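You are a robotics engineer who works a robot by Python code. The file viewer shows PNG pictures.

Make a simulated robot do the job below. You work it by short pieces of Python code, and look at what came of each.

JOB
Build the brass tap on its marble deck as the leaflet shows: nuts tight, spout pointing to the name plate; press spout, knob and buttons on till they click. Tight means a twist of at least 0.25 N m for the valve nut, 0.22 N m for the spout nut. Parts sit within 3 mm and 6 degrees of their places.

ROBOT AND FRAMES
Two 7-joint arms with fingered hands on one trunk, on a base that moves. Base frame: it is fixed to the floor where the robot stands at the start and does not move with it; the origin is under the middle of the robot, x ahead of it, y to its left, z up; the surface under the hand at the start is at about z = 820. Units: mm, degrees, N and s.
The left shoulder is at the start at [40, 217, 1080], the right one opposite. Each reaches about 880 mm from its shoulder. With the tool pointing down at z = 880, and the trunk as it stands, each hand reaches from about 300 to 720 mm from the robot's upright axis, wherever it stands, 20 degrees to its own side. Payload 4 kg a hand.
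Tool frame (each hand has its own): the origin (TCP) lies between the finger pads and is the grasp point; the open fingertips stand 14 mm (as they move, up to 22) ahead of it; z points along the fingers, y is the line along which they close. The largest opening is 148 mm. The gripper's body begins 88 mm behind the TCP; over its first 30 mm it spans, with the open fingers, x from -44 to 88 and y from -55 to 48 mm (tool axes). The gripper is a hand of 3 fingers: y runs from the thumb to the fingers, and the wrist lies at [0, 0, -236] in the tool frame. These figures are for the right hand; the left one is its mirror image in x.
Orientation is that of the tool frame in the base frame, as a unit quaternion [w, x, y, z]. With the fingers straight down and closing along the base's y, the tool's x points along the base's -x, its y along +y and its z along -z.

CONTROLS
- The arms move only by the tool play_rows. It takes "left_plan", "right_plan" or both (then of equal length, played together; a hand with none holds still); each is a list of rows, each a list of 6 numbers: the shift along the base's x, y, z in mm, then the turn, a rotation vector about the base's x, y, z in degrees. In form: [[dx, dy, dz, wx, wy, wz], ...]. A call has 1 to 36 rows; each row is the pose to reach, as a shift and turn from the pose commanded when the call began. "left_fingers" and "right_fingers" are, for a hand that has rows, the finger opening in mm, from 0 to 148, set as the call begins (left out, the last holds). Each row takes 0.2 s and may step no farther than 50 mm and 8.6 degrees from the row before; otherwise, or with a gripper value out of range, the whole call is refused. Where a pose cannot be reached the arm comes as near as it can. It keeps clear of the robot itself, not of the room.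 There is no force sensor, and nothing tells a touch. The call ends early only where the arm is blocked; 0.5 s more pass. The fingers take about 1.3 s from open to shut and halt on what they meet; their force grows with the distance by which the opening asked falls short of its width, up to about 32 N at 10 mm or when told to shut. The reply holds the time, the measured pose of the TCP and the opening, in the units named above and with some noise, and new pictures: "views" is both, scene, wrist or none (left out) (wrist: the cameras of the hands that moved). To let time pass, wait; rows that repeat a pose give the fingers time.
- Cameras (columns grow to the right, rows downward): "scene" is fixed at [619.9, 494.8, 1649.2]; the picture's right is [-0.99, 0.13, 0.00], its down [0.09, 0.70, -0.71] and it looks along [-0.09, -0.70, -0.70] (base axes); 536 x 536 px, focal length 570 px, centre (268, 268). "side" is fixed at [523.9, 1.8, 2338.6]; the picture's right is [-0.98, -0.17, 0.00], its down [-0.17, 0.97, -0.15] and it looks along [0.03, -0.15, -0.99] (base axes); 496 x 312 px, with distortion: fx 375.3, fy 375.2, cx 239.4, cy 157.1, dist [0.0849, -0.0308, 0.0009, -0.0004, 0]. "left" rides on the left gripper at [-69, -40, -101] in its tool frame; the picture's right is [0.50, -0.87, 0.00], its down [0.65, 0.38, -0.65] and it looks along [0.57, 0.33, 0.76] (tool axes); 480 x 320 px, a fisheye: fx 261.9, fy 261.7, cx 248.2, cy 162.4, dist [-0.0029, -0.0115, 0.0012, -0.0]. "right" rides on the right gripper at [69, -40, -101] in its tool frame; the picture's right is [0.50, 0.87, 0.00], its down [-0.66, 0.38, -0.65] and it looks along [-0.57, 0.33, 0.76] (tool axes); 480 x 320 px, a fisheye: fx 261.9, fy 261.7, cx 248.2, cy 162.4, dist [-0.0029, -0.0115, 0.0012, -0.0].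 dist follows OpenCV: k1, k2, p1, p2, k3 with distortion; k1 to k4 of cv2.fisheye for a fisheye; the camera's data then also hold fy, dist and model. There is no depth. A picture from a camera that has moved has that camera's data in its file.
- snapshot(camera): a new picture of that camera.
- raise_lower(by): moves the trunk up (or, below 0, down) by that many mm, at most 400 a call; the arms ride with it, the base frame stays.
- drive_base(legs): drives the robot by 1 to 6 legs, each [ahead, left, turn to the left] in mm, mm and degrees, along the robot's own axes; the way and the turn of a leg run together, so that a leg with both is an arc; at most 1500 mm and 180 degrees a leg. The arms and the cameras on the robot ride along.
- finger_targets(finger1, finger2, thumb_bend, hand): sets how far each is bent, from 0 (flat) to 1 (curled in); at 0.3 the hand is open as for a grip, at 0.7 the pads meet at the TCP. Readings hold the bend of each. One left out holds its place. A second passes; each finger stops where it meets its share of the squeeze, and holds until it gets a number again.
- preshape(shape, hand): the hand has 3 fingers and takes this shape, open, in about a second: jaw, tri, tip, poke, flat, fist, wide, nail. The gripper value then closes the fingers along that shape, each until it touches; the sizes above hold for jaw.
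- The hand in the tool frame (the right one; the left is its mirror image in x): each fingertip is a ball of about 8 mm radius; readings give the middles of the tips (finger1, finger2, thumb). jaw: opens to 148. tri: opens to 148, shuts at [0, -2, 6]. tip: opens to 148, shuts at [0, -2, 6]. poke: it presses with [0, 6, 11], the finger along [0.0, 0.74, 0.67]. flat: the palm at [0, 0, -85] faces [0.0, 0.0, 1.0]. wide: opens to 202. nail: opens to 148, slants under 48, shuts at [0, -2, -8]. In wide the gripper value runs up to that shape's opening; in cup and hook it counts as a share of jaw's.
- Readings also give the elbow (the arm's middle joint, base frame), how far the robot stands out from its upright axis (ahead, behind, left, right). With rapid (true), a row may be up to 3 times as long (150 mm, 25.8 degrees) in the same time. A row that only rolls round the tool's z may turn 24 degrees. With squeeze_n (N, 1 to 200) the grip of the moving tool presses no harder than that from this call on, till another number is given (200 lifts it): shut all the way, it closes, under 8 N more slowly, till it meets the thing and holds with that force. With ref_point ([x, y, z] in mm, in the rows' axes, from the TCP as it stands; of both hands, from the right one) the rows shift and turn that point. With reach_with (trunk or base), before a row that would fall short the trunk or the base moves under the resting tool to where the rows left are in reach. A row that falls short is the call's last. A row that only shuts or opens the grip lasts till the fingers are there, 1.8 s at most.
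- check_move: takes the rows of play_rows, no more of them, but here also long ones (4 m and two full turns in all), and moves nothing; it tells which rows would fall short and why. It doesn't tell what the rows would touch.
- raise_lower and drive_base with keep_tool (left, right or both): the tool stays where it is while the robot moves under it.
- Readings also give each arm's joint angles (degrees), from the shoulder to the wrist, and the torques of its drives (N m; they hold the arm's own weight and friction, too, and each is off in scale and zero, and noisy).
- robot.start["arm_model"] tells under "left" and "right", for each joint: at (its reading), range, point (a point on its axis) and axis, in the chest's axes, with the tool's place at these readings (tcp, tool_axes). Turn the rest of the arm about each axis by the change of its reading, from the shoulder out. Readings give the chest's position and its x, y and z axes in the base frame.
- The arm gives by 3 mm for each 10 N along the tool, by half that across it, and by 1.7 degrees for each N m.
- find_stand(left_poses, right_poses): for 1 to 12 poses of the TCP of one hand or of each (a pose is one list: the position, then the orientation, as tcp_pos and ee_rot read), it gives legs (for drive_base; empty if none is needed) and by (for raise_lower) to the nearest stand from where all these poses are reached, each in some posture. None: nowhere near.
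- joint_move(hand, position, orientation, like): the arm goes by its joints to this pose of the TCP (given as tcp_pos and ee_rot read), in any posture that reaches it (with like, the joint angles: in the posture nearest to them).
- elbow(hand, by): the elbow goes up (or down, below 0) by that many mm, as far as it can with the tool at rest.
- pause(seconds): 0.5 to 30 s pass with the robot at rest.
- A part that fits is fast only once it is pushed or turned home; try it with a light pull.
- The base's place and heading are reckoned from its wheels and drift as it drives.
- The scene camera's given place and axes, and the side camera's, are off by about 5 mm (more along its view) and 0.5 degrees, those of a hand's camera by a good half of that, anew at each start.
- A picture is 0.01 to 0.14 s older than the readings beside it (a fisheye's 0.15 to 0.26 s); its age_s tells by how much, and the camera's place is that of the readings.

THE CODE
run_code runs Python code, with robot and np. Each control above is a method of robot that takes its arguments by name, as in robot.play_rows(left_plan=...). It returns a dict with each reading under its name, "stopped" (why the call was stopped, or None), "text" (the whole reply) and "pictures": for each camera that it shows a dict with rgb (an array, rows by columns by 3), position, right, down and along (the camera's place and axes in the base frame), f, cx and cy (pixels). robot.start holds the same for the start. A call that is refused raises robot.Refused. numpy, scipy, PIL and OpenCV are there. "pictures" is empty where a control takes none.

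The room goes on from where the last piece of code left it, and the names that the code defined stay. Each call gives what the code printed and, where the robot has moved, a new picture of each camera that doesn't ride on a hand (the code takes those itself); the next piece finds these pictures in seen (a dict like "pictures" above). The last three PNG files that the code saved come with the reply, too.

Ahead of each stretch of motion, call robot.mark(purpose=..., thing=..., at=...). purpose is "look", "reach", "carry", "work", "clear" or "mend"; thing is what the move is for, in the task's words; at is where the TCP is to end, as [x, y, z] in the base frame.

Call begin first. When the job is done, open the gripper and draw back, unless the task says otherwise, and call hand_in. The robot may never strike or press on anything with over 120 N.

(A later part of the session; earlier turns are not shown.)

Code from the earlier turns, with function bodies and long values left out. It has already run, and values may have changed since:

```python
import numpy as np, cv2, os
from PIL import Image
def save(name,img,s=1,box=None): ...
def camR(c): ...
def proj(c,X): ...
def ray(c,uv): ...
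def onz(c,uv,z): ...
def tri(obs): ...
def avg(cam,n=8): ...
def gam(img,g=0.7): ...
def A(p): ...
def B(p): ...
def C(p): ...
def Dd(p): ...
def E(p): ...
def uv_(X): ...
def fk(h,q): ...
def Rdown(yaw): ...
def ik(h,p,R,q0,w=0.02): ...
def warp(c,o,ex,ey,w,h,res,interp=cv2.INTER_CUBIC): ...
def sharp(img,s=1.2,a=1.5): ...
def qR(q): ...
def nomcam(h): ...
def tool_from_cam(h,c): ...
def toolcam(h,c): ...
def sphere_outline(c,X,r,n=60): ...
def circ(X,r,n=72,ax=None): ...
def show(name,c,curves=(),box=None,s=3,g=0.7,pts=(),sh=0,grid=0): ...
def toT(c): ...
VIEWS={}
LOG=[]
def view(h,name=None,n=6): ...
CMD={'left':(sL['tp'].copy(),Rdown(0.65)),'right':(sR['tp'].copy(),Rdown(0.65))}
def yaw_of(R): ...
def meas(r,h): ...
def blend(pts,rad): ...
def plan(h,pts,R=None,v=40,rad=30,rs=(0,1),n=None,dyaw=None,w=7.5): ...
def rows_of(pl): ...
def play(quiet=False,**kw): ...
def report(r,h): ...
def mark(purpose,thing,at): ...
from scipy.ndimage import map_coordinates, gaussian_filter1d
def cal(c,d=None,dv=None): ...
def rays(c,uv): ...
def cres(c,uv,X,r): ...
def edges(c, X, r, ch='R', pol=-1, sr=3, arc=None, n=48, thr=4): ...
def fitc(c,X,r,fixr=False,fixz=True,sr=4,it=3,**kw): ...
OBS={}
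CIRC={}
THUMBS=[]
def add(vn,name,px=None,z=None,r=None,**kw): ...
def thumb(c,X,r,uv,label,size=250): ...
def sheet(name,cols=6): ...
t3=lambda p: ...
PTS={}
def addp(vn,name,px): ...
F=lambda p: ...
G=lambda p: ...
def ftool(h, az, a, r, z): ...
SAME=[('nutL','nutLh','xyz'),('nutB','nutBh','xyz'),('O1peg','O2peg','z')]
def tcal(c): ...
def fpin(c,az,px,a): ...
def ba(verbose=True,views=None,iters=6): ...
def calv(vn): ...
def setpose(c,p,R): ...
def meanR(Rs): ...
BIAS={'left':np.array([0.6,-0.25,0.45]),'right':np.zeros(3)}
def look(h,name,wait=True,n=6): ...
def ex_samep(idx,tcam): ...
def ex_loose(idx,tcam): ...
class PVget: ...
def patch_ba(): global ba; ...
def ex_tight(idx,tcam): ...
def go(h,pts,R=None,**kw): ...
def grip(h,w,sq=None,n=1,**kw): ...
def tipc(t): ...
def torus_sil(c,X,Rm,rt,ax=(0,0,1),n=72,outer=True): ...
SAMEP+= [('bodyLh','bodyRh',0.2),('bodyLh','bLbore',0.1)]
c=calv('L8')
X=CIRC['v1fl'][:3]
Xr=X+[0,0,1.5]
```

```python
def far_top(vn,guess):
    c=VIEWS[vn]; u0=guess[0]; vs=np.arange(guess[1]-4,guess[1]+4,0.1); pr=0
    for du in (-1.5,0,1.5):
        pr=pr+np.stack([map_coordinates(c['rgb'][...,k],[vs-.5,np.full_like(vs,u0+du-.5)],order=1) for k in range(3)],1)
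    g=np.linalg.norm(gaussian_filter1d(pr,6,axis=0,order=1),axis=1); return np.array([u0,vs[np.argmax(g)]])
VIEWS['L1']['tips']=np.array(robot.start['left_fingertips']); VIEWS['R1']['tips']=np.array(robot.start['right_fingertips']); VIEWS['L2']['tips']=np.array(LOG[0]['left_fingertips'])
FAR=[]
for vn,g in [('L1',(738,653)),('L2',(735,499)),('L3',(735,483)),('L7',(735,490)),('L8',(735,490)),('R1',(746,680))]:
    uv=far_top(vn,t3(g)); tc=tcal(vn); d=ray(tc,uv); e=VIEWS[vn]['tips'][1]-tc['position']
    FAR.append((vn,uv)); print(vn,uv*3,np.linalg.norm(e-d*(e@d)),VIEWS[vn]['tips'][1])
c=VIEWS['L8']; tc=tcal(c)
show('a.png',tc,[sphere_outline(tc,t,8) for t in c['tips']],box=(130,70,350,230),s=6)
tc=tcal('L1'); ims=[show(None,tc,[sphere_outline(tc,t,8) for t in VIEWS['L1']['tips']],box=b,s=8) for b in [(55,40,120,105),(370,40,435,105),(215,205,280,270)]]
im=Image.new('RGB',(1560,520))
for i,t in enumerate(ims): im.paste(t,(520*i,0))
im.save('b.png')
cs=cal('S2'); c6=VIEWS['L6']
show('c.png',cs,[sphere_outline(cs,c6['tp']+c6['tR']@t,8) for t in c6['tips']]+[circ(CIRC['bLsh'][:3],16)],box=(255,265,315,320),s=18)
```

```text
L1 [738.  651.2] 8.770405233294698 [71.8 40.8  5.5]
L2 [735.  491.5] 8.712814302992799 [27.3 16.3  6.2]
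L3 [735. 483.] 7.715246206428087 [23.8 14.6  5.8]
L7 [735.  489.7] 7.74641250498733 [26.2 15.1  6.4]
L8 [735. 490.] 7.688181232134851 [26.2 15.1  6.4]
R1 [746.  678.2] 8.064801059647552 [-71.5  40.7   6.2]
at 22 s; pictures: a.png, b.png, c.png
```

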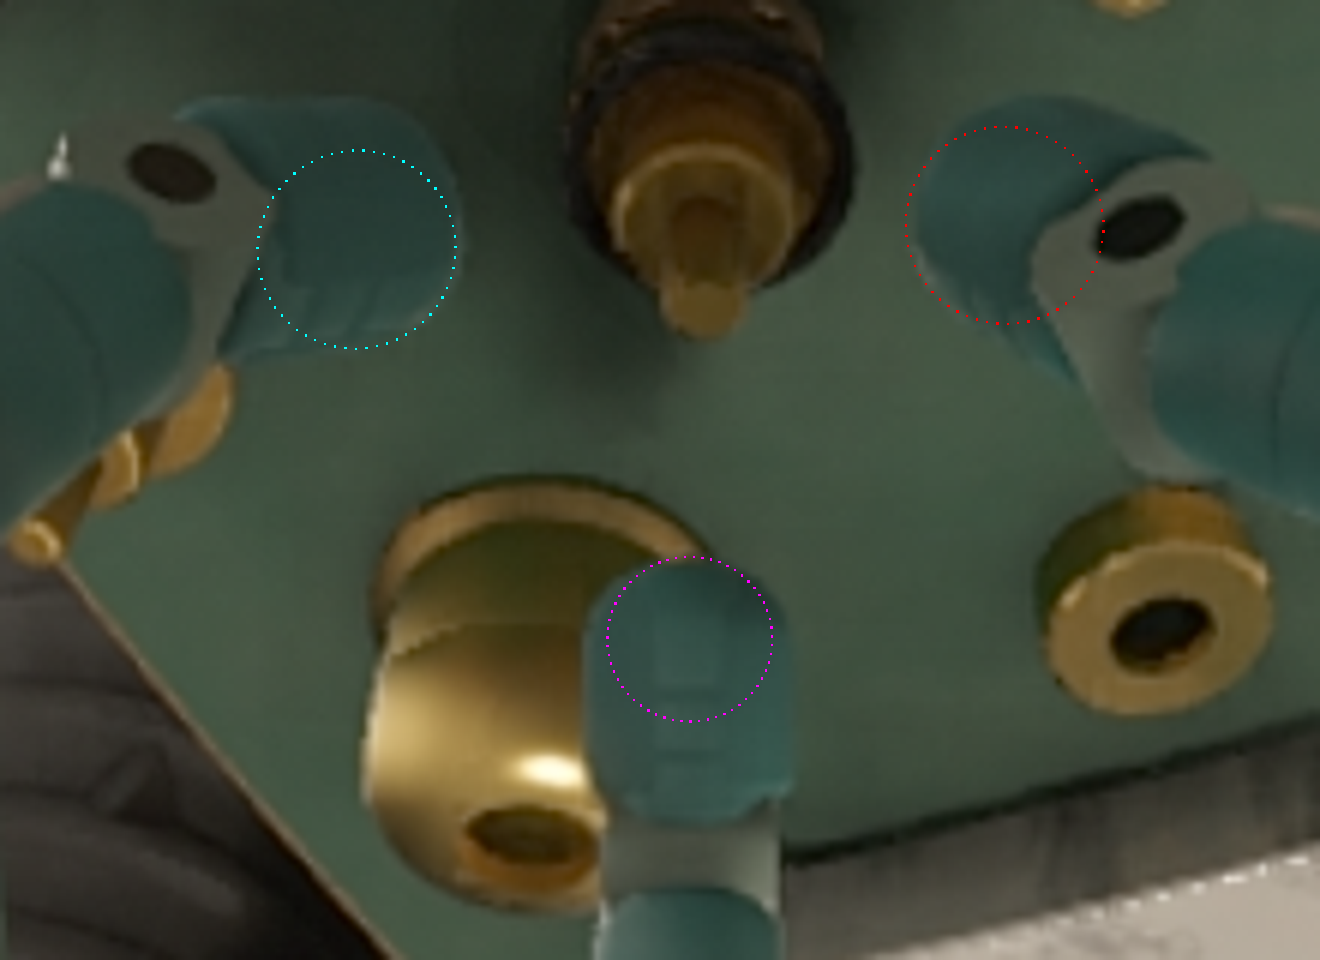

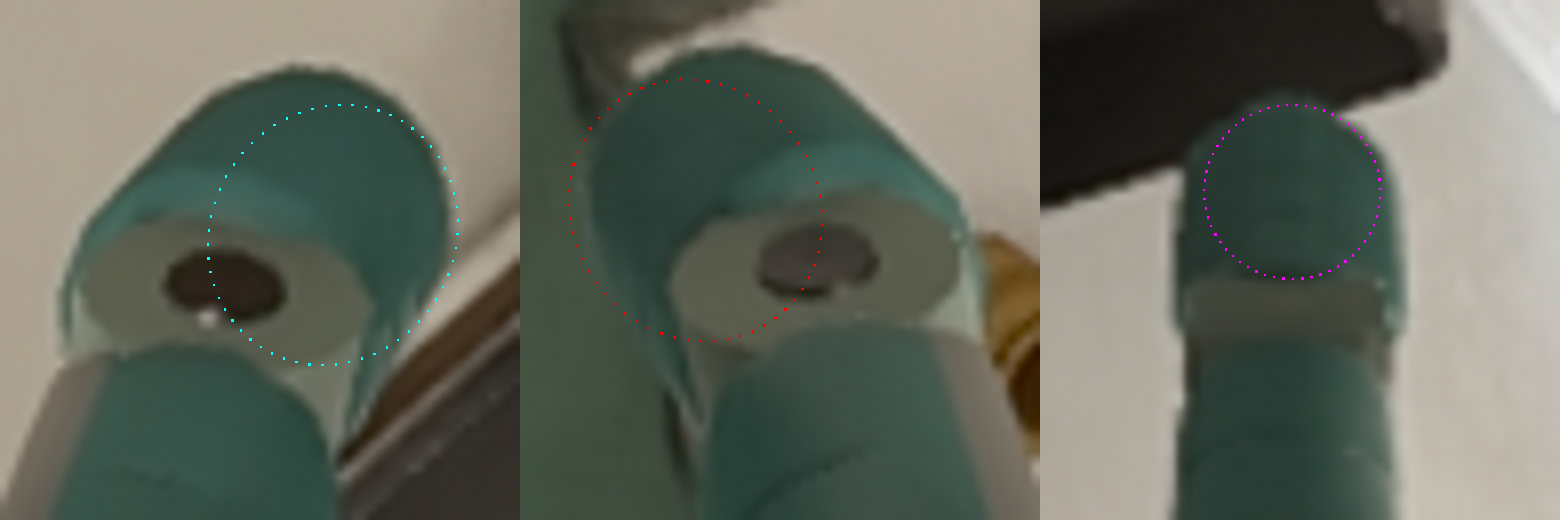

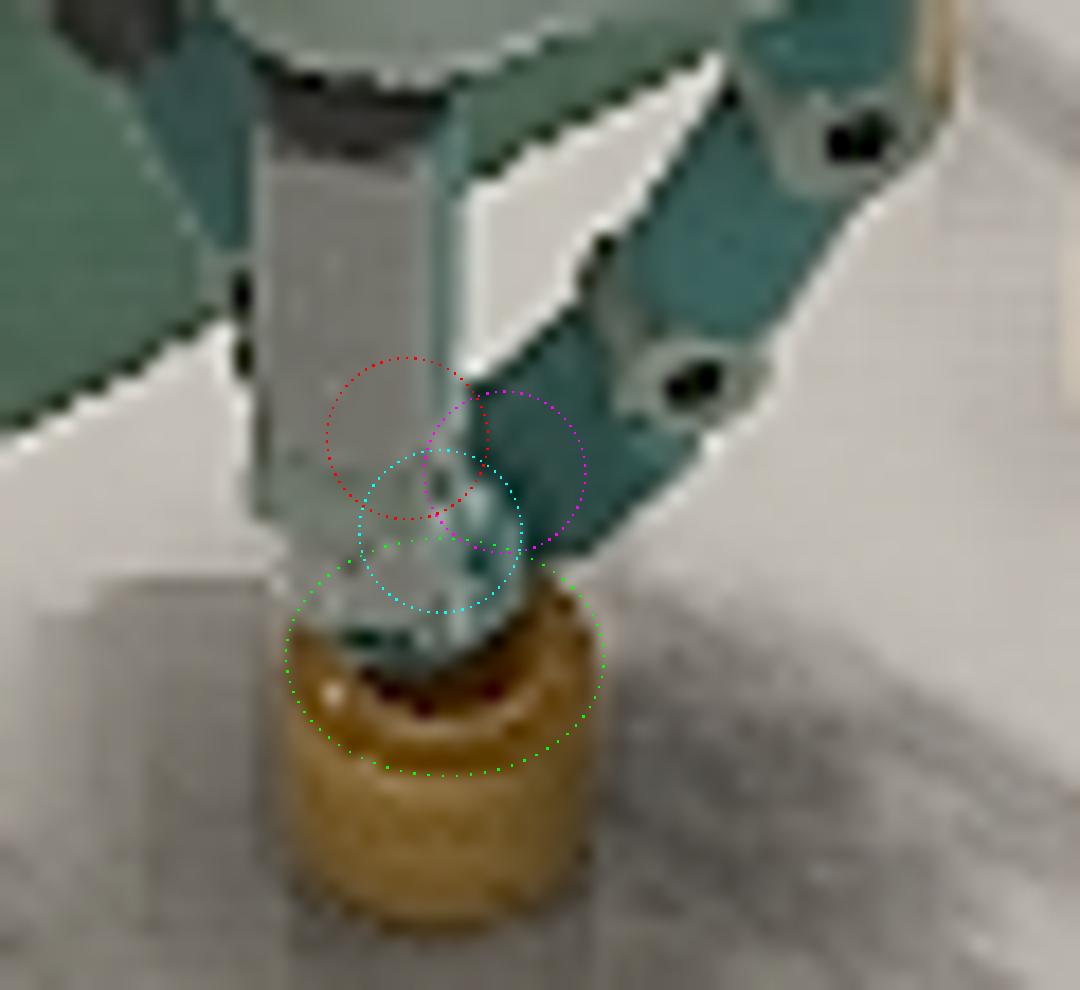

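```python
BIAS['left']=np.array([0.5,-0.4,0.8])
mark('mend','valve seal ring',[423.4,549.0,861.3])
go('left',[423.4,549.0,861.3],v=14,f=40)
r=grip('left',27,1.5); print(tipc(r['left_fingertips']))
c=look('left','L9',wait=False); tc=tcal(c)
X=c['tR'].T@(np.array([423.4,549.0,854.4])-c['tp']); print(X)
show('a.png',tc,[sphere_outline(tc,t,8) for t in c['tips']]+[torus_sil(tc,X,14.15,1.5),torus_sil(tc,X,14.15,1.5,outer=False)],box=(185,75,305,195),s=10,g=0.5)
```

```text
t=23.9 left p=[421.8 548.5 861.7] err=[-1.1 -0.9  1.2] yaw=100.0 rerr=[ 0.09 -0.13  0.02] w=39.7 q=[83.1, 57.4, -76.7, 124.7, -131.0, 121.6, 34.4]
   tips=[[-24.3, 14.2, 5.2], [23.9, 14.2, 5.1], [0.0, -28.3, 5.4]] tq=[12.85, 1.79, 7.51, 0.1, -0.05, -0.03, 0.16]
t=24.8 left p=[421.8 548.6 861.7] err=[-1.1 -0.8  1.2] yaw=100.0 rerr=[ 0.09 -0.13  0.02] w=30.4 q=[83.1, 57.5, -76.7, 124.7, -131.0, 121.6, 34.4]
   tips=[[-20.2, 11.9, 5.2], [19.6, 11.0, 6.2], [0.2, -22.0, 6.4]] tq=[13.36, 1.39, 7.35, -0.16, -0.02, 0.11, 0.15]
(array([-0.544,  0.64 ,  5.933]), np.float64(14.652304118877101))
L9 tcp [422.3  548.67 862.07] err [-0.6  -0.73  1.57] rerr [ 0.06 -0.12 -0.01] read-cam [-1.63 -0.13 -0.37] w 30.4
[-0.131 -1.128  7.675]
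at 25 s; pictures: scene, side, a.png
```

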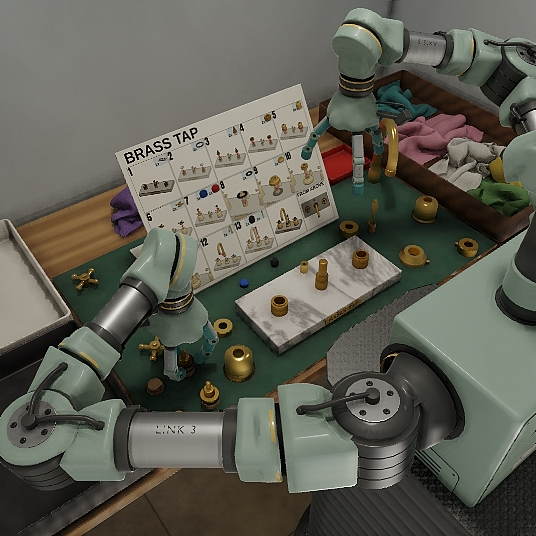

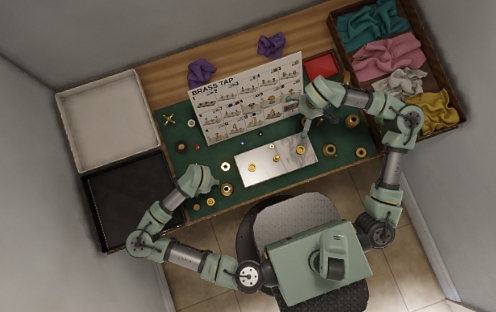

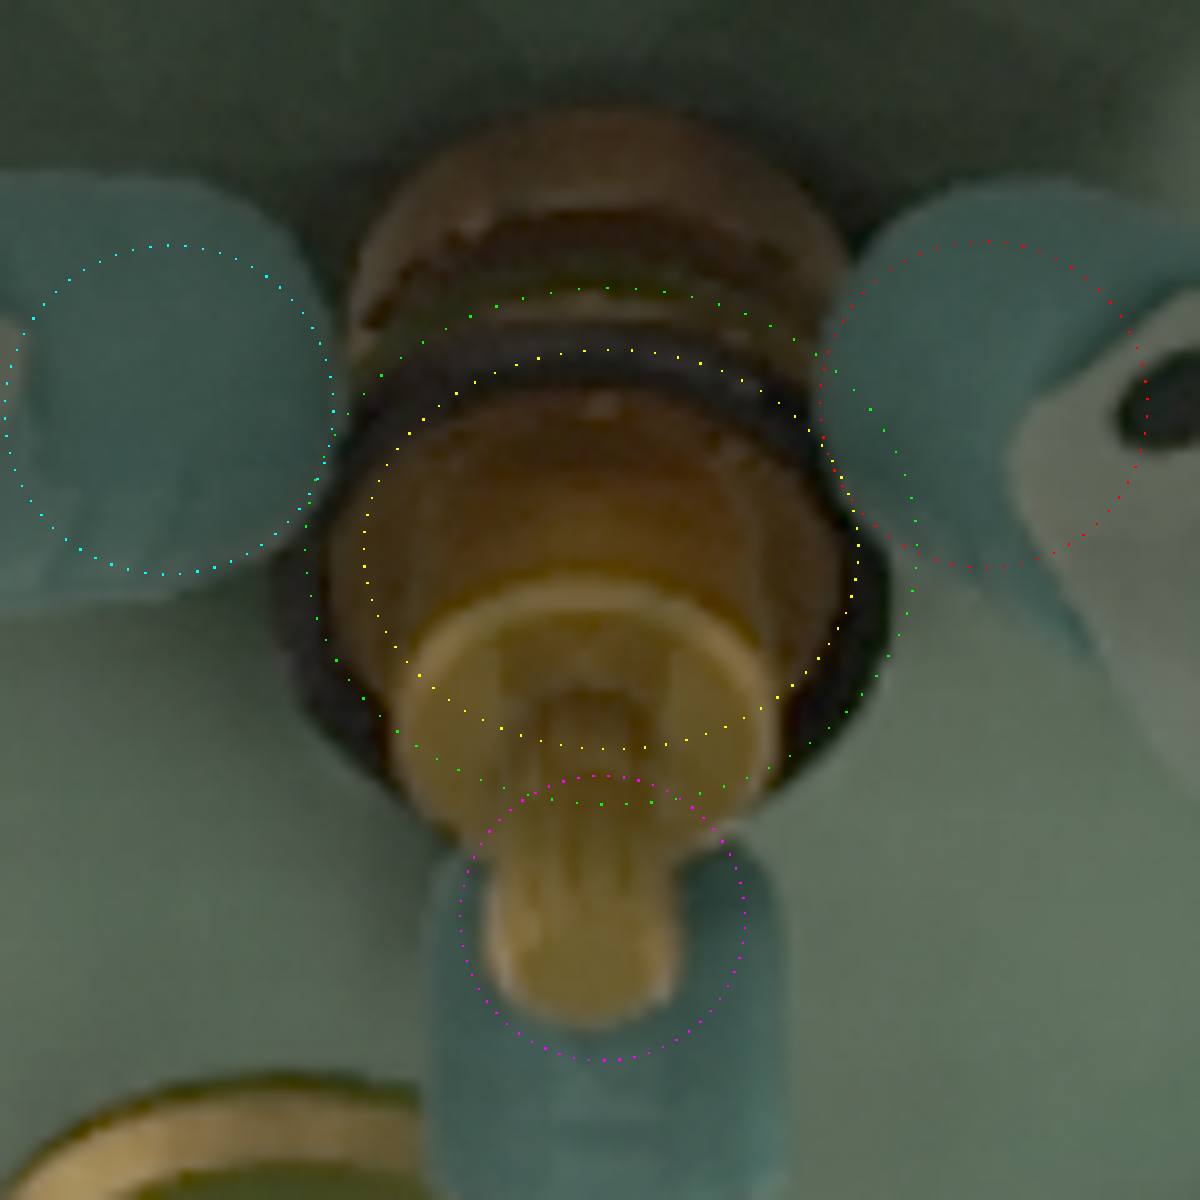

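```python
r=go('left',[423.4,549.0,872],v=6); print(tipc(r['left_fingertips']))
c=look('left','L10',wait=False); tc=tcal(c)
X=np.array([0,0,6.])
show('a.png',tc,[sphere_outline(tc,t,8) for t in c['tips']]+[torus_sil(tc,X,14.15,1.5),torus_sil(tc,X,14.15,1.5,outer=False)],box=(185,75,305,195),s=10,g=0.5)
```

```text
t=25.7 left p=[423.  548.1 872.1] err=[ 0.1 -1.3  0.9] yaw=99.9 rerr=[ 0.11 -0.02 -0.13] w=29.2 q=[84.6, 57.2, -76.5, 124.4, -130.3, 122.9, 33.8]
   tips=[[-19.7, 10.9, 6.3], [19.6, 11.0, 6.2], [-0.5, -20.8, 6.4]] tq=[13.77, 0.65, 7.56, -0.7, -0.1, 0.1, 0.18]
(array([-0.025,  1.152,  6.3  ]), np.float64(13.957303251853972))
L10 tcp [423.07 547.64 872.88] err [ 0.17 -1.76  1.68] rerr [ 0.08 -0.05 -0.07] read-cam [-0.88  0.8  -1.05] w 29.2
at 26 s; pictures: scene, side, a.png
```

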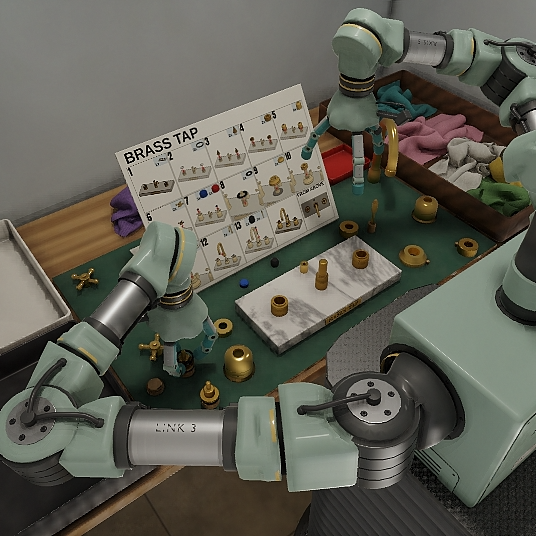

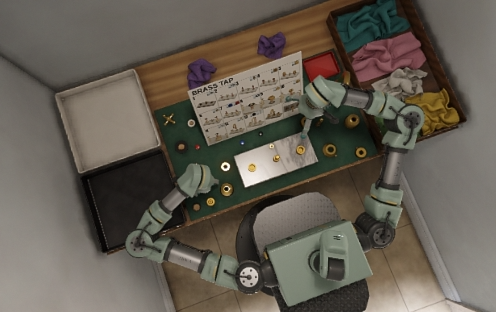

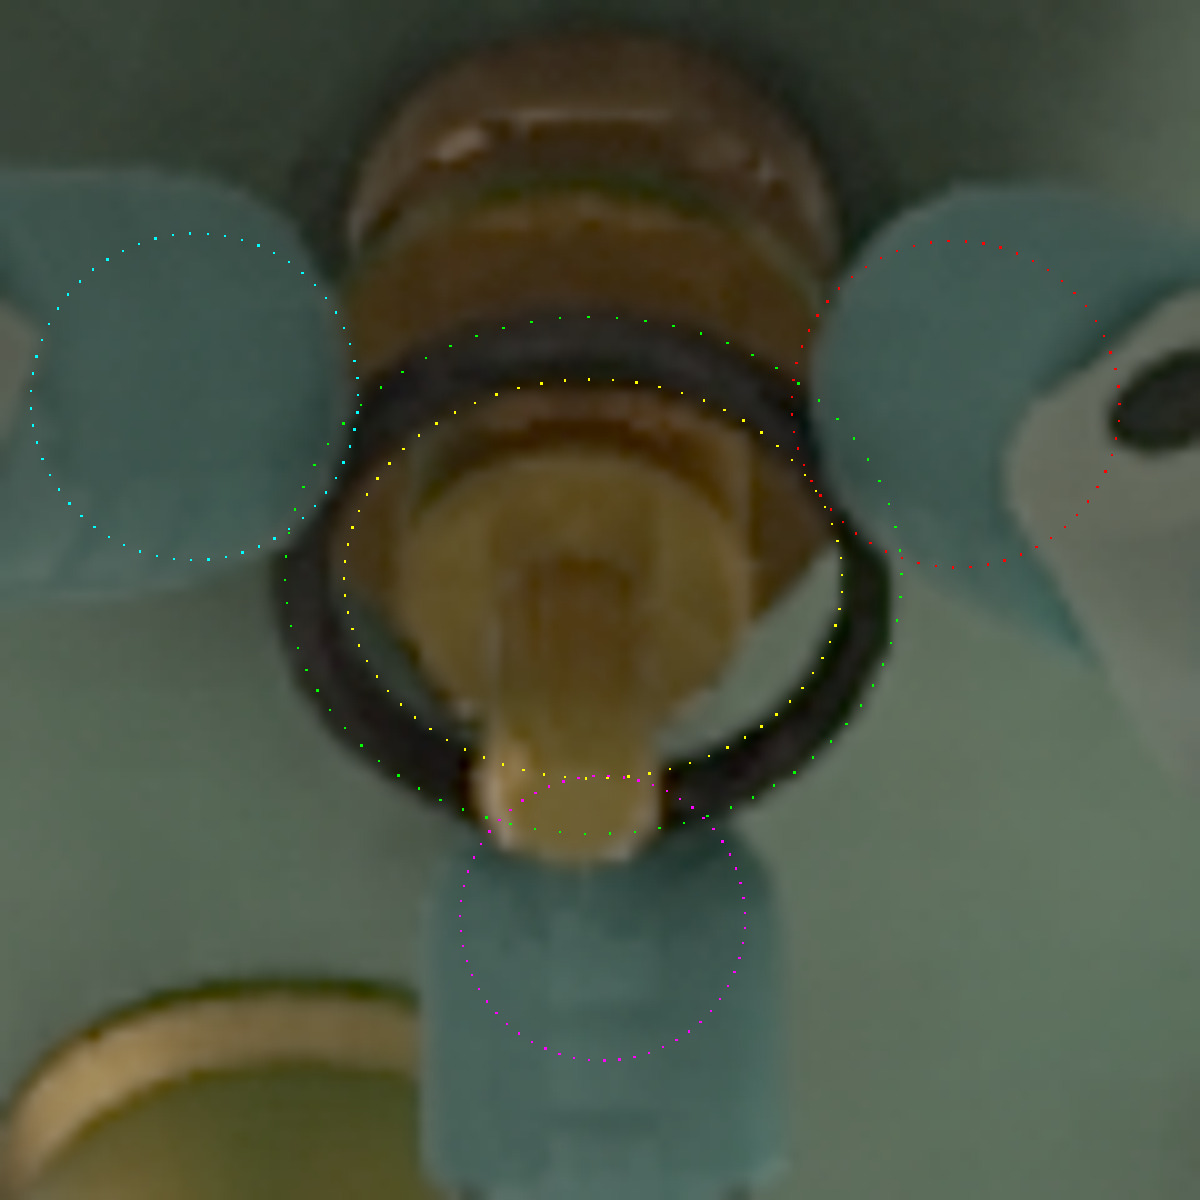

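```python
mark('carry','valve seal ring',[418,351.3,891])
r=go('left',[[423.4,549.0,912],[418,351.3,912],[418,351.3,896.5]],rad=[18,14],v=35); print(tipc(r['left_fingertips']))
c=look('left','L11'); tc=tcal(c); cc=cal(c)
X=np.array([0.5,0.9,7.4]); Xw=c['tp']+c['tR']@X
show('a.png',cc,[circ(CIRC['bLbore'][:3],CIRC['bLbore'][3]),circ(CIRC['bLsh'][:3],16),torus_sil(cc,Xw,14.15,1.5),torus_sil(cc,Xw,14.15,1.5,outer=False)],box=(185,65,305,185),s=10,g=0.5)
```

```text
t=28.8 left p=[418.1 351.  897.9] err=[ 0.6 -0.7  2.2] yaw=100.0 rerr=[-0.25 -0.07  0.02] w=29.1 q=[86.7, 24.6, -74.3, 119.9, -133.2, 130.6, 57.3]
   tips=[[-19.7, 10.9, 6.3], [19.6, 11.0, 6.2], [-0.5, -20.8, 6.4]] tq=[16.37, 0.65, 7.77, -0.02, -0.05, 0.08, 0.2]
(array([-0.025,  1.152,  6.3  ]), np.float64(13.957303251853972))
L11 tcp [417.81 349.78 897.05] err [ 0.31 -1.92  1.35] rerr [-0.18 -0.08  0.04] read-cam [-0.53  2.12  1.5 ] w 29.1
at 29 s; pictures: scene, side, a.png
```

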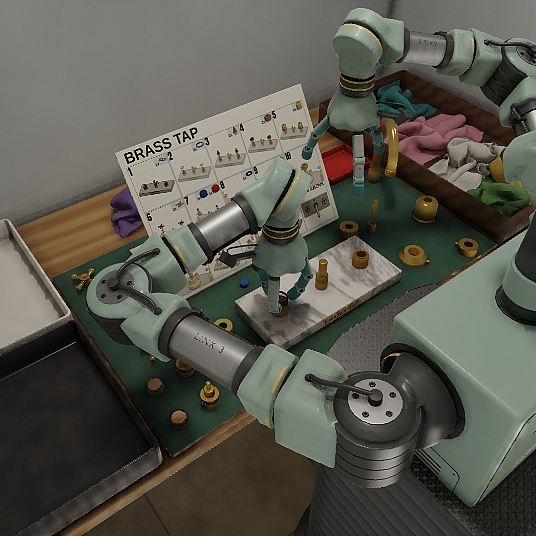

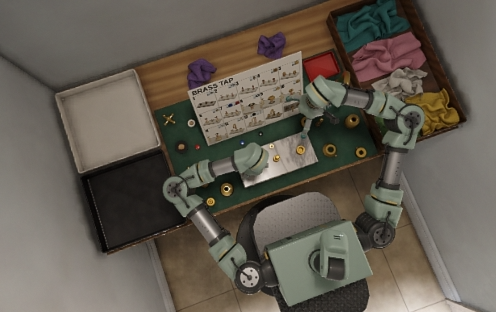

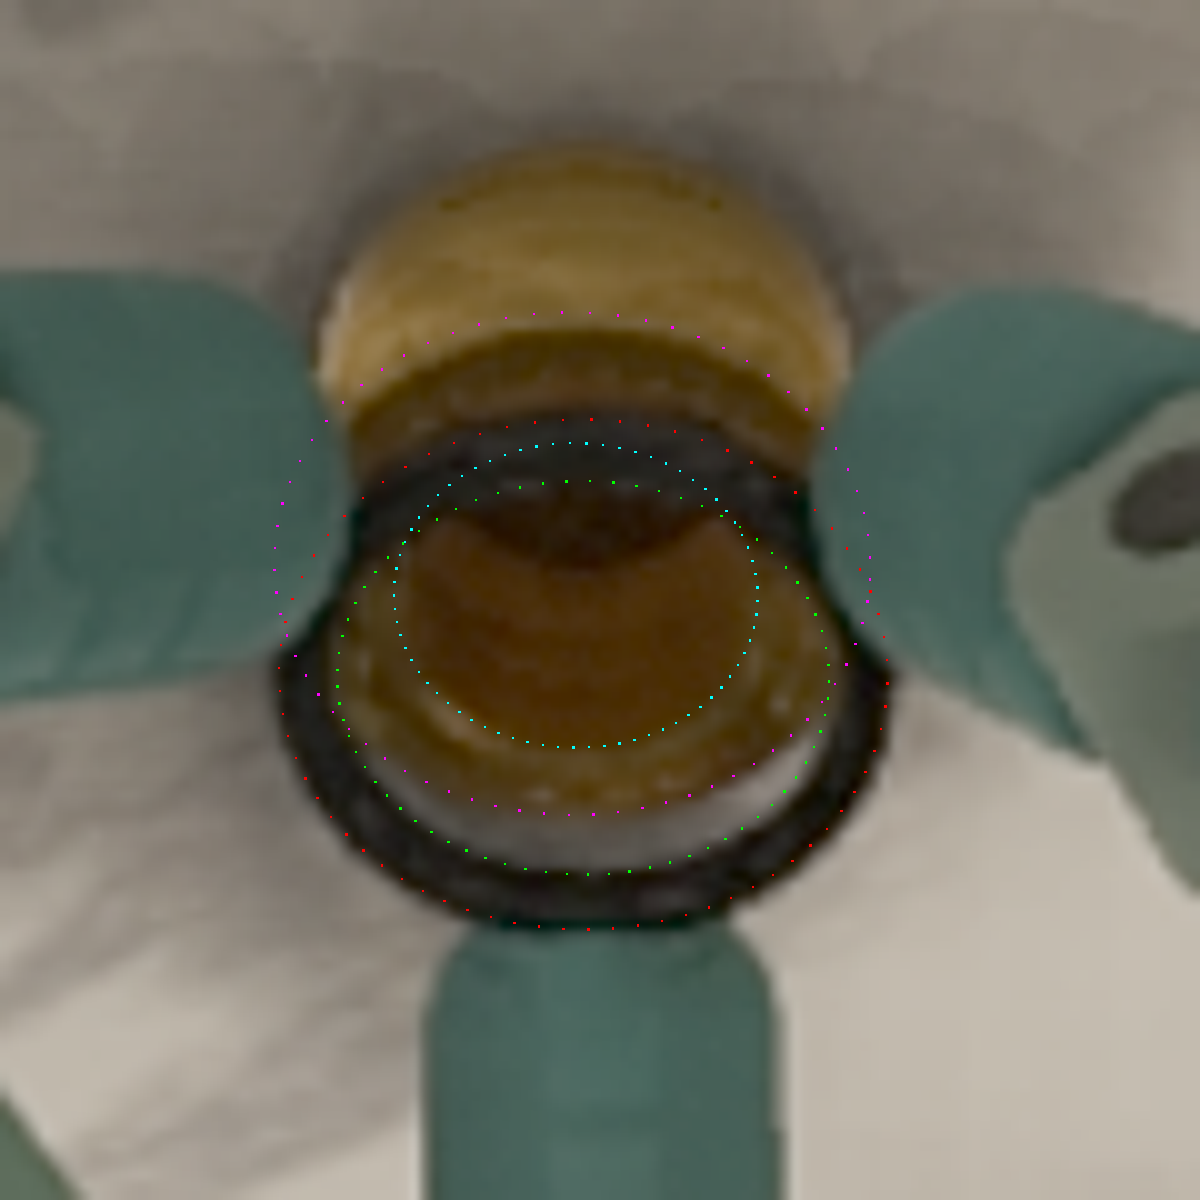

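```python
def rel(h,pts,**kw):
    pts=np.atleast_2d(np.array(pts,float))+CMD[h][0]+BIAS[h]
    return go(h,pts,**kw)
r=rel('left',[[0.2,0.45,-2],[0.2,0.45,-5.8]],v=3,rad=1); print(tipc(r['left_fingertips']))
c=look('left','L12',wait=False); im1=show(None,c,box=(195,75,295,175),s=7,g=0.5)
mark('clear','valve seal ring',[418,351,915])
r=grip('left',42)
c=look('left','L13',wait=False); im2=show(None,c,box=(195,75,295,175),s=7,g=0.5)
def side(ims,name):
    im=Image.new('RGB',(sum(t.width for t in ims),max(t.height for t in ims))); x=0
    for t in ims: im.paste(t,(x,0)); x+=t.width
    im.save(name)
side([im1,im2],'a.png')
```

```text
t=30.2 left p=[417.5 351.4 891.2] err=[-0.2 -0.8  1.3] yaw=100.0 rerr=[-0.25 -0.07  0.02] w=29.2 q=[86.0, 24.8, -74.8, 120.0, -133.7, 130.0, 57.4]
   tips=[[-19.7, 10.9, 6.3], [19.6, 11.0, 6.2], [-0.5, -20.8, 6.4]] tq=[16.33, 0.99, 7.18, -0.4, -0.12, 0.07, 0.15]
(array([-0.025,  1.152,  6.3  ]), np.float64(13.957303251853972))
L12 tcp [417.54 350.79 891.14] err [-0.16 -1.36  1.24] rerr [-0.23 -0.03  0.03] read-cam [-0.95  0.93  0.35] w 29.2
t=31.4 left p=[417.7 351.5 891.1] err=[-0.  -0.7  1.2] yaw=100.1 rerr=[-0.13 -0.09  0.13] w=41.9 q=[86.0, 24.8, -74.8, 120.0, -133.7, 130.0, 57.4]
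   tips=[[-25.2, 14.3, 5.2], [23.8, 13.6, 6.0], [0.2, -28.9, 5.7]] tq=[16.97, 0.19, 7.56, -0.39, -0.07, 0.09, 0.15]
L13 tcp [417.75 350.92 891.03] err [ 0.05 -1.23  1.13] rerr [-0.17 -0.04  0.09] read-cam [-0.99  0.93  0.36] w 41.9
at 31 s; pictures: scene, side, a.png
```

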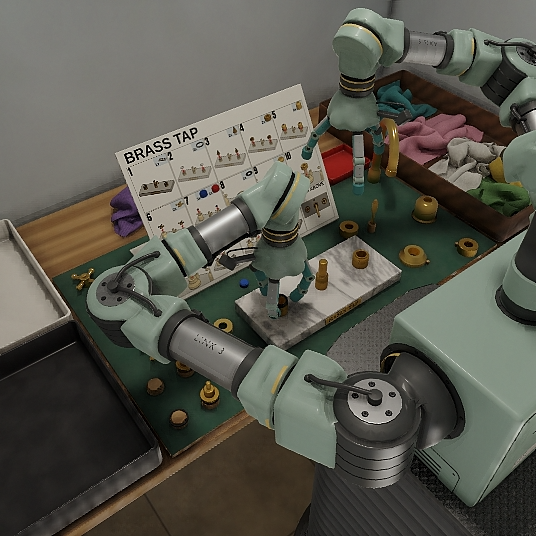

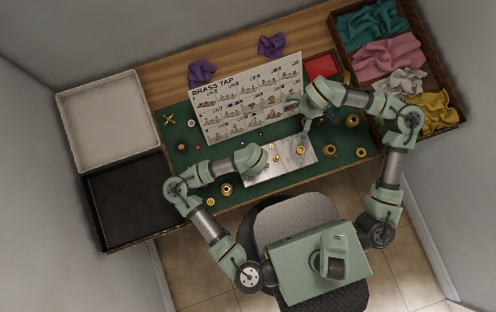

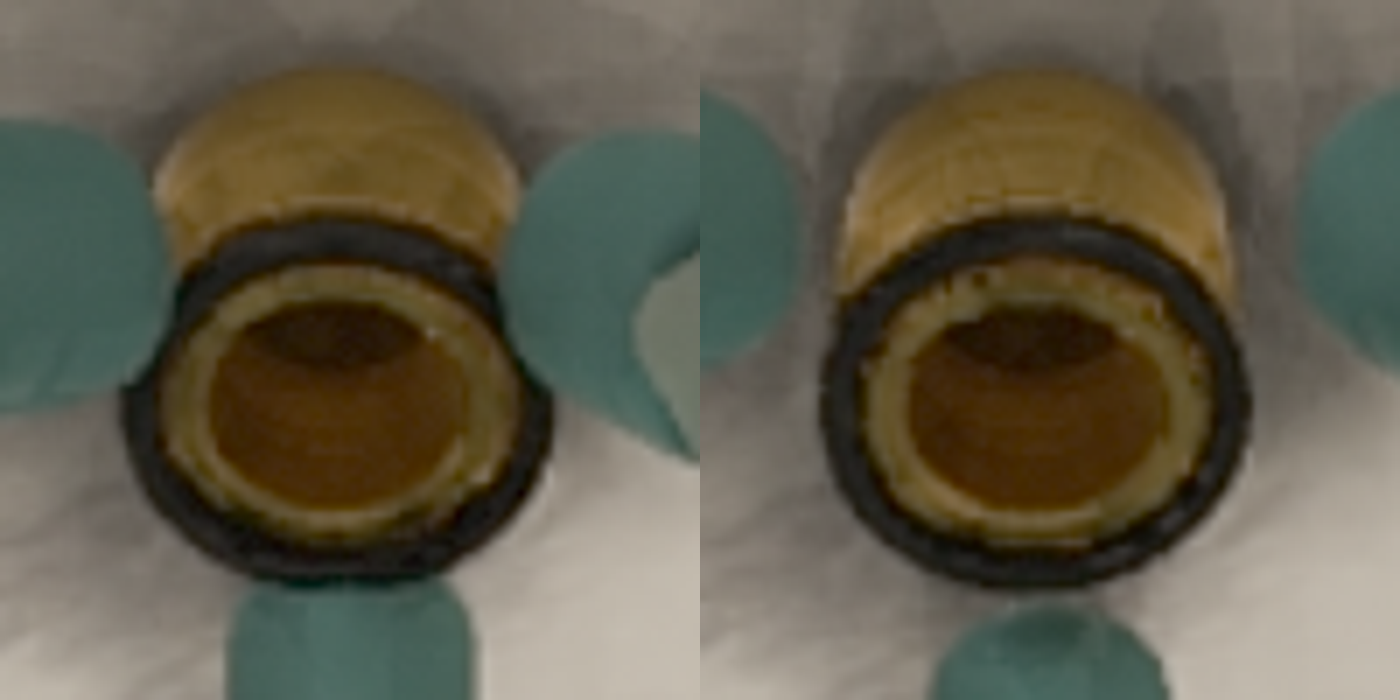

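```python
add('L13','bLbore',pol=1,ch='G',sr=3); THUMBS.clear()
BIAS['left']=np.array([0.3,-0.9,1.1])
mark('reach','second valve seal ring',[344.9,608.4,847])
r=go('left',[[417.7,351,918],[344.9,608.4,918],[344.9,608.4,868],[344.9,608.4,847.2]],Rdown(98),rad=[18,30,1],v=40,f=39)
c=look('left','L14'); cc=cal(c)
X,rr=add('L14','O2peg',sr=3); print('in tool',c['tR'].T@(X-c['tp']))
show('a.png',cc,[circ(CIRC['O2peg'][:3],CIRC['O2peg'][3]),circ(CIRC['nutL'][:3],CIRC['nutL'][3])],g=0.55)
```

```text
L13 bLbore [416.72 350.42 883.56] 9.51 44 0.35
t=34.6 left p=[344.4 609.5 847.2] err=[-0.2  0.2  1.1] yaw=98.1 rerr=[-0.16 -0.2   0.06] w=40.9 q=[77.5, 74.6, -73.9, 137.3, -128.5, 116.5, 30.9]
   tips=[[-24.2, 13.8, 5.6], [23.8, 13.6, 6.0], [0.0, -28.1, 6.5]] tq=[9.24, 2.32, 7.17, 0.14, -0.03, 0.14, 0.22]
L14 tcp [345.24 608.31 847.69] err [ 0.64 -0.99  1.59] rerr [-0.29 -0.26  0.08] read-cam [-2.52  0.68 -0.07] w 40.9
L14 O2peg [345.73 608.29 841.5 ] 11.98 37 0.25
in tool [ 0.057 -0.462  6.196]
at 35 s; pictures: scene, side, a.png
```

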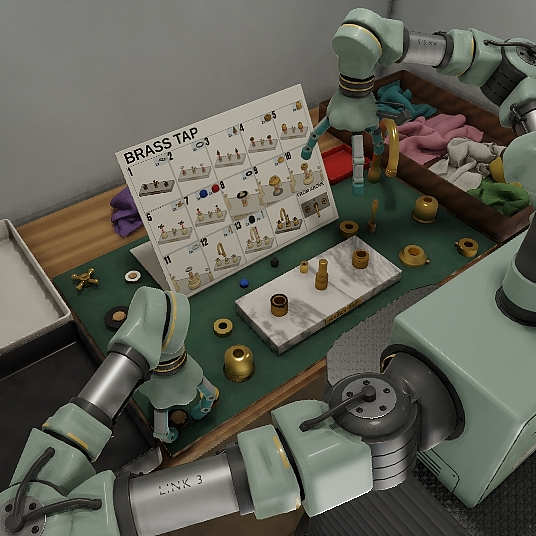

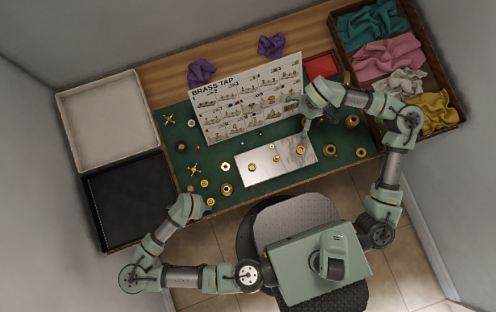

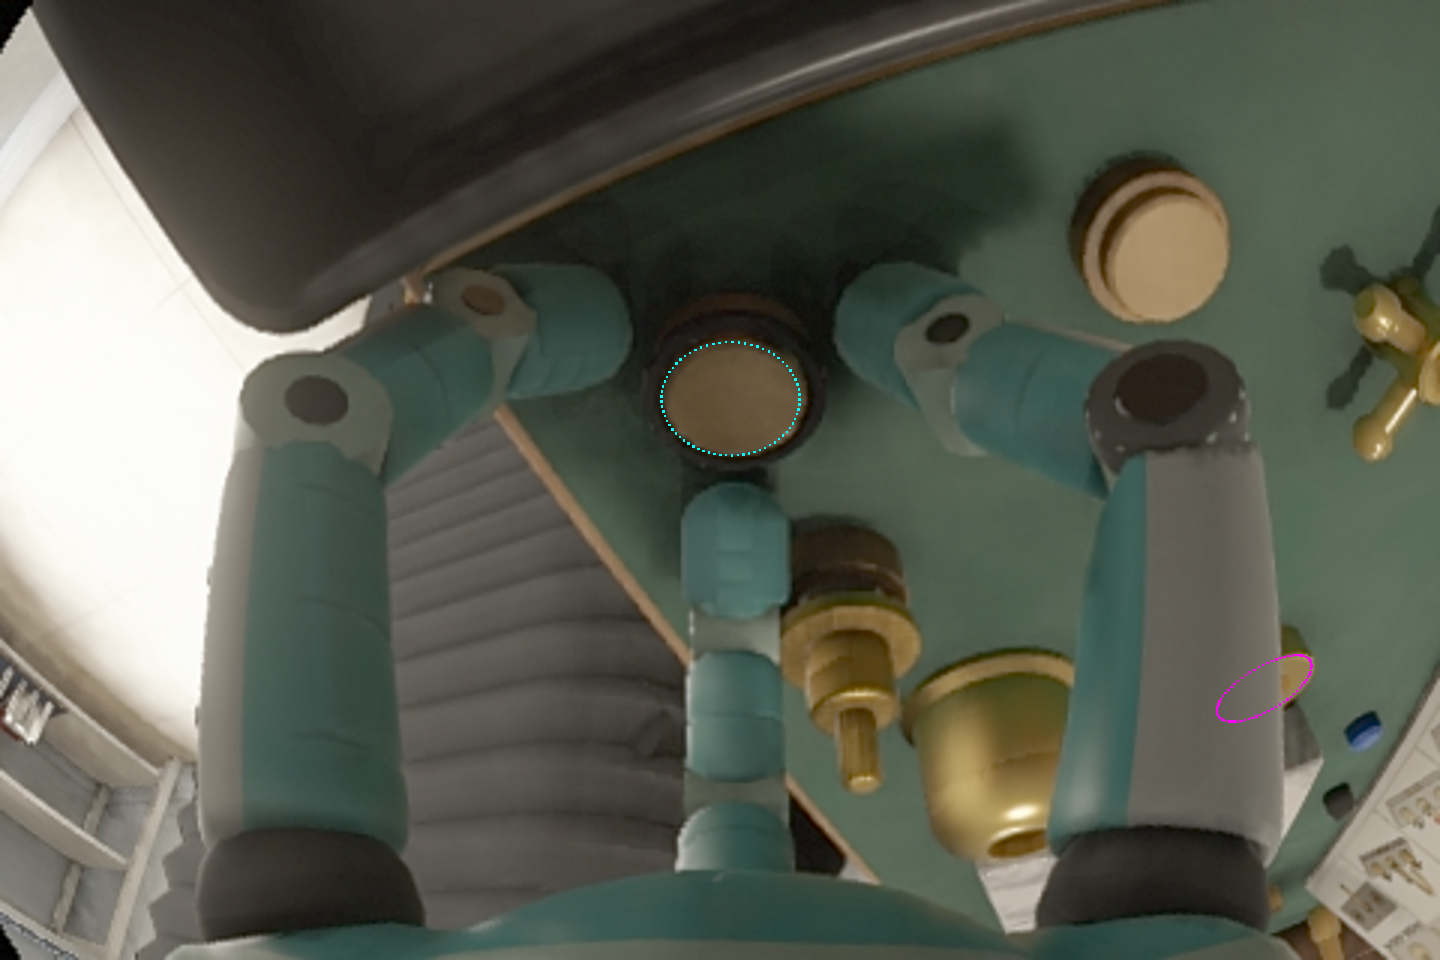

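```python
X,rr=add('L14','O1peg',sr=3); THUMBS.clear()
tc=tcal('L14'); Xr=np.array([0.06,-0.46,7.6])
im1=show(None,tc,[torus_sil(tc,Xr,14.15,1.5),torus_sil(tc,Xr,14.15,1.5,outer=False)],box=(205,90,285,170),s=9,g=0.45)
im2=show(None,cc,[circ(X,rr),circ(X+[0,0,-3.5],14.2),circ(X+[0,0,-13],14.2)],box=(345,40,425,120),s=9,g=0.55)
side([im1,im2],'a.png')
show('b.png',cc,box=(240,165,380,295),s=9,g=0.55)
```

```text
L14 O1peg [423.81 608.93 841.6 ] 11.91 34 0.24
at 35 s; pictures: a.png, b.png
```

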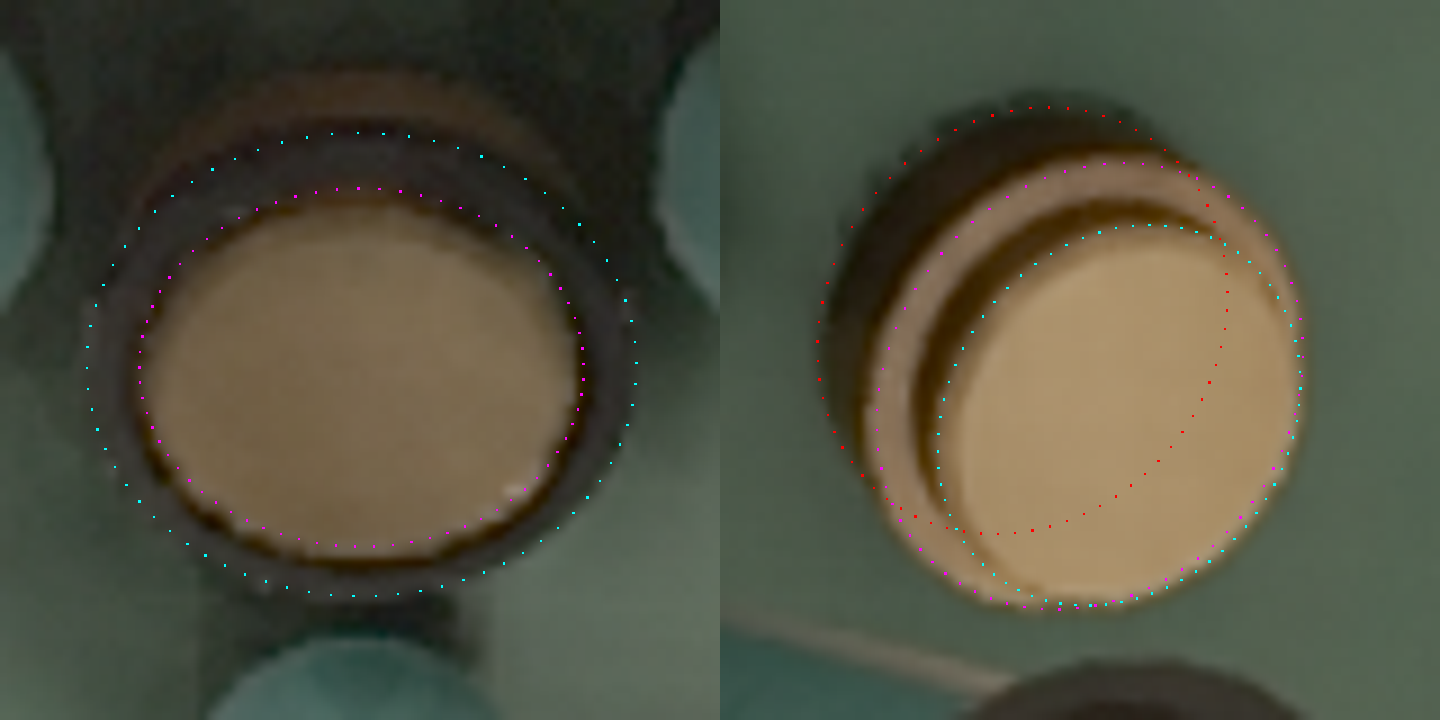

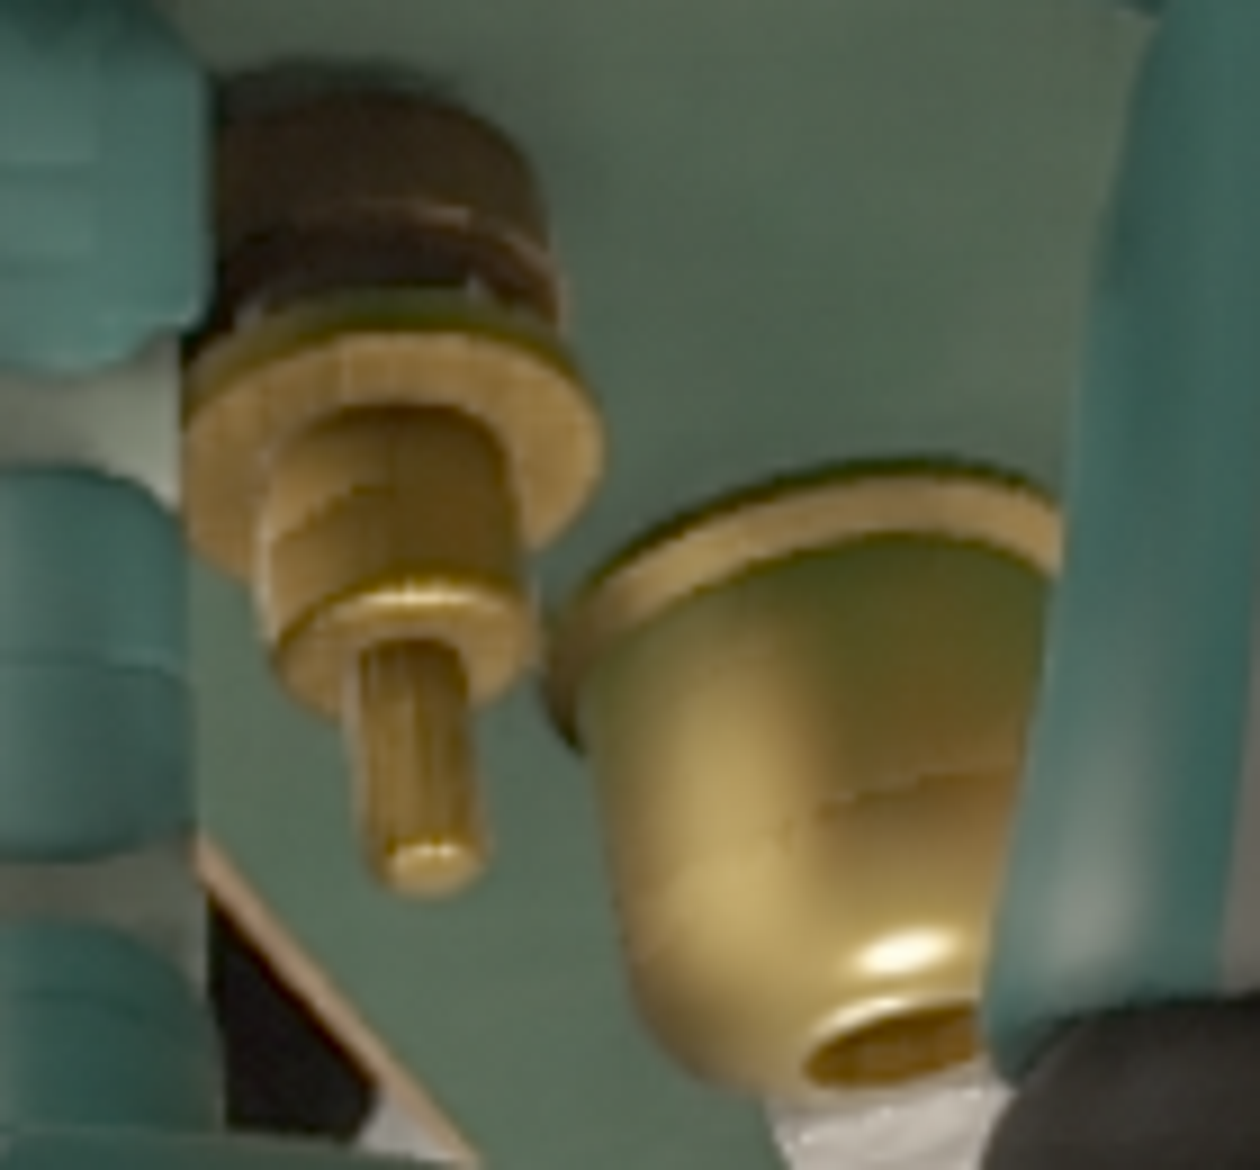

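```python
cS=cal('S0'); cR=calv('R1')
print('nozzle',tri([(cS,B((693,447))),(cR,t3((256,72)))]))
print('spout base',tri([(cS,B((585,487))),(cR,t3((200,172)))]))
print('rod top',tri([(cS,B((601,630))),(cR,F((50,52)))]))
print('rod cup top',tri([(cS,B((574,793))),(cR,F((122,8)))]))
for k,p,z in [('nutR',B((1250,940)),845.3),('bellR',B((965,628)),883),('flange',B((868,990)),848.4),('spoutbase',B((585,490)),828),('rod',B((570,848)),828)]:
    print(k,onz(cS,p,z))
cS1=cal('S1')
show('a.png',cS1,box=(330,100,490,280),s=7)
R1c=cal('R2')
print(CMD['right'][0],yaw_of(CMD['right'][1]))
```

```text
nozzle (array([536.368, -35.715, 928.27 ]), [array([-0.23, -0.03]), array([-0.17, -0.5 ])])
spout base (array([ 639.73 , -109.453,  820.582]), [array([0.16, 0.06]), array([0.05, 0.28])])
rod top (array([499.073,  36.336, 914.201]), [array([0.03, 0.01]), array([0.01, 0.07])])
rod cup top (array([498.512,  36.043, 850.674]), [array([0.39, 0.08]), array([0.13, 0.76])])
nutR [333.401 -82.779 845.3  ]
bellR [458.639 -85.845 883.   ]
flange [384.484  27.533 848.4  ]
spoutbase [ 632.04  -100.211  828.   ]
rod [498.394  35.16  828.   ]
[ 520.327  112.005 1028.068] 0.6499999999999999
at 35 s; pictures: a.png
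```

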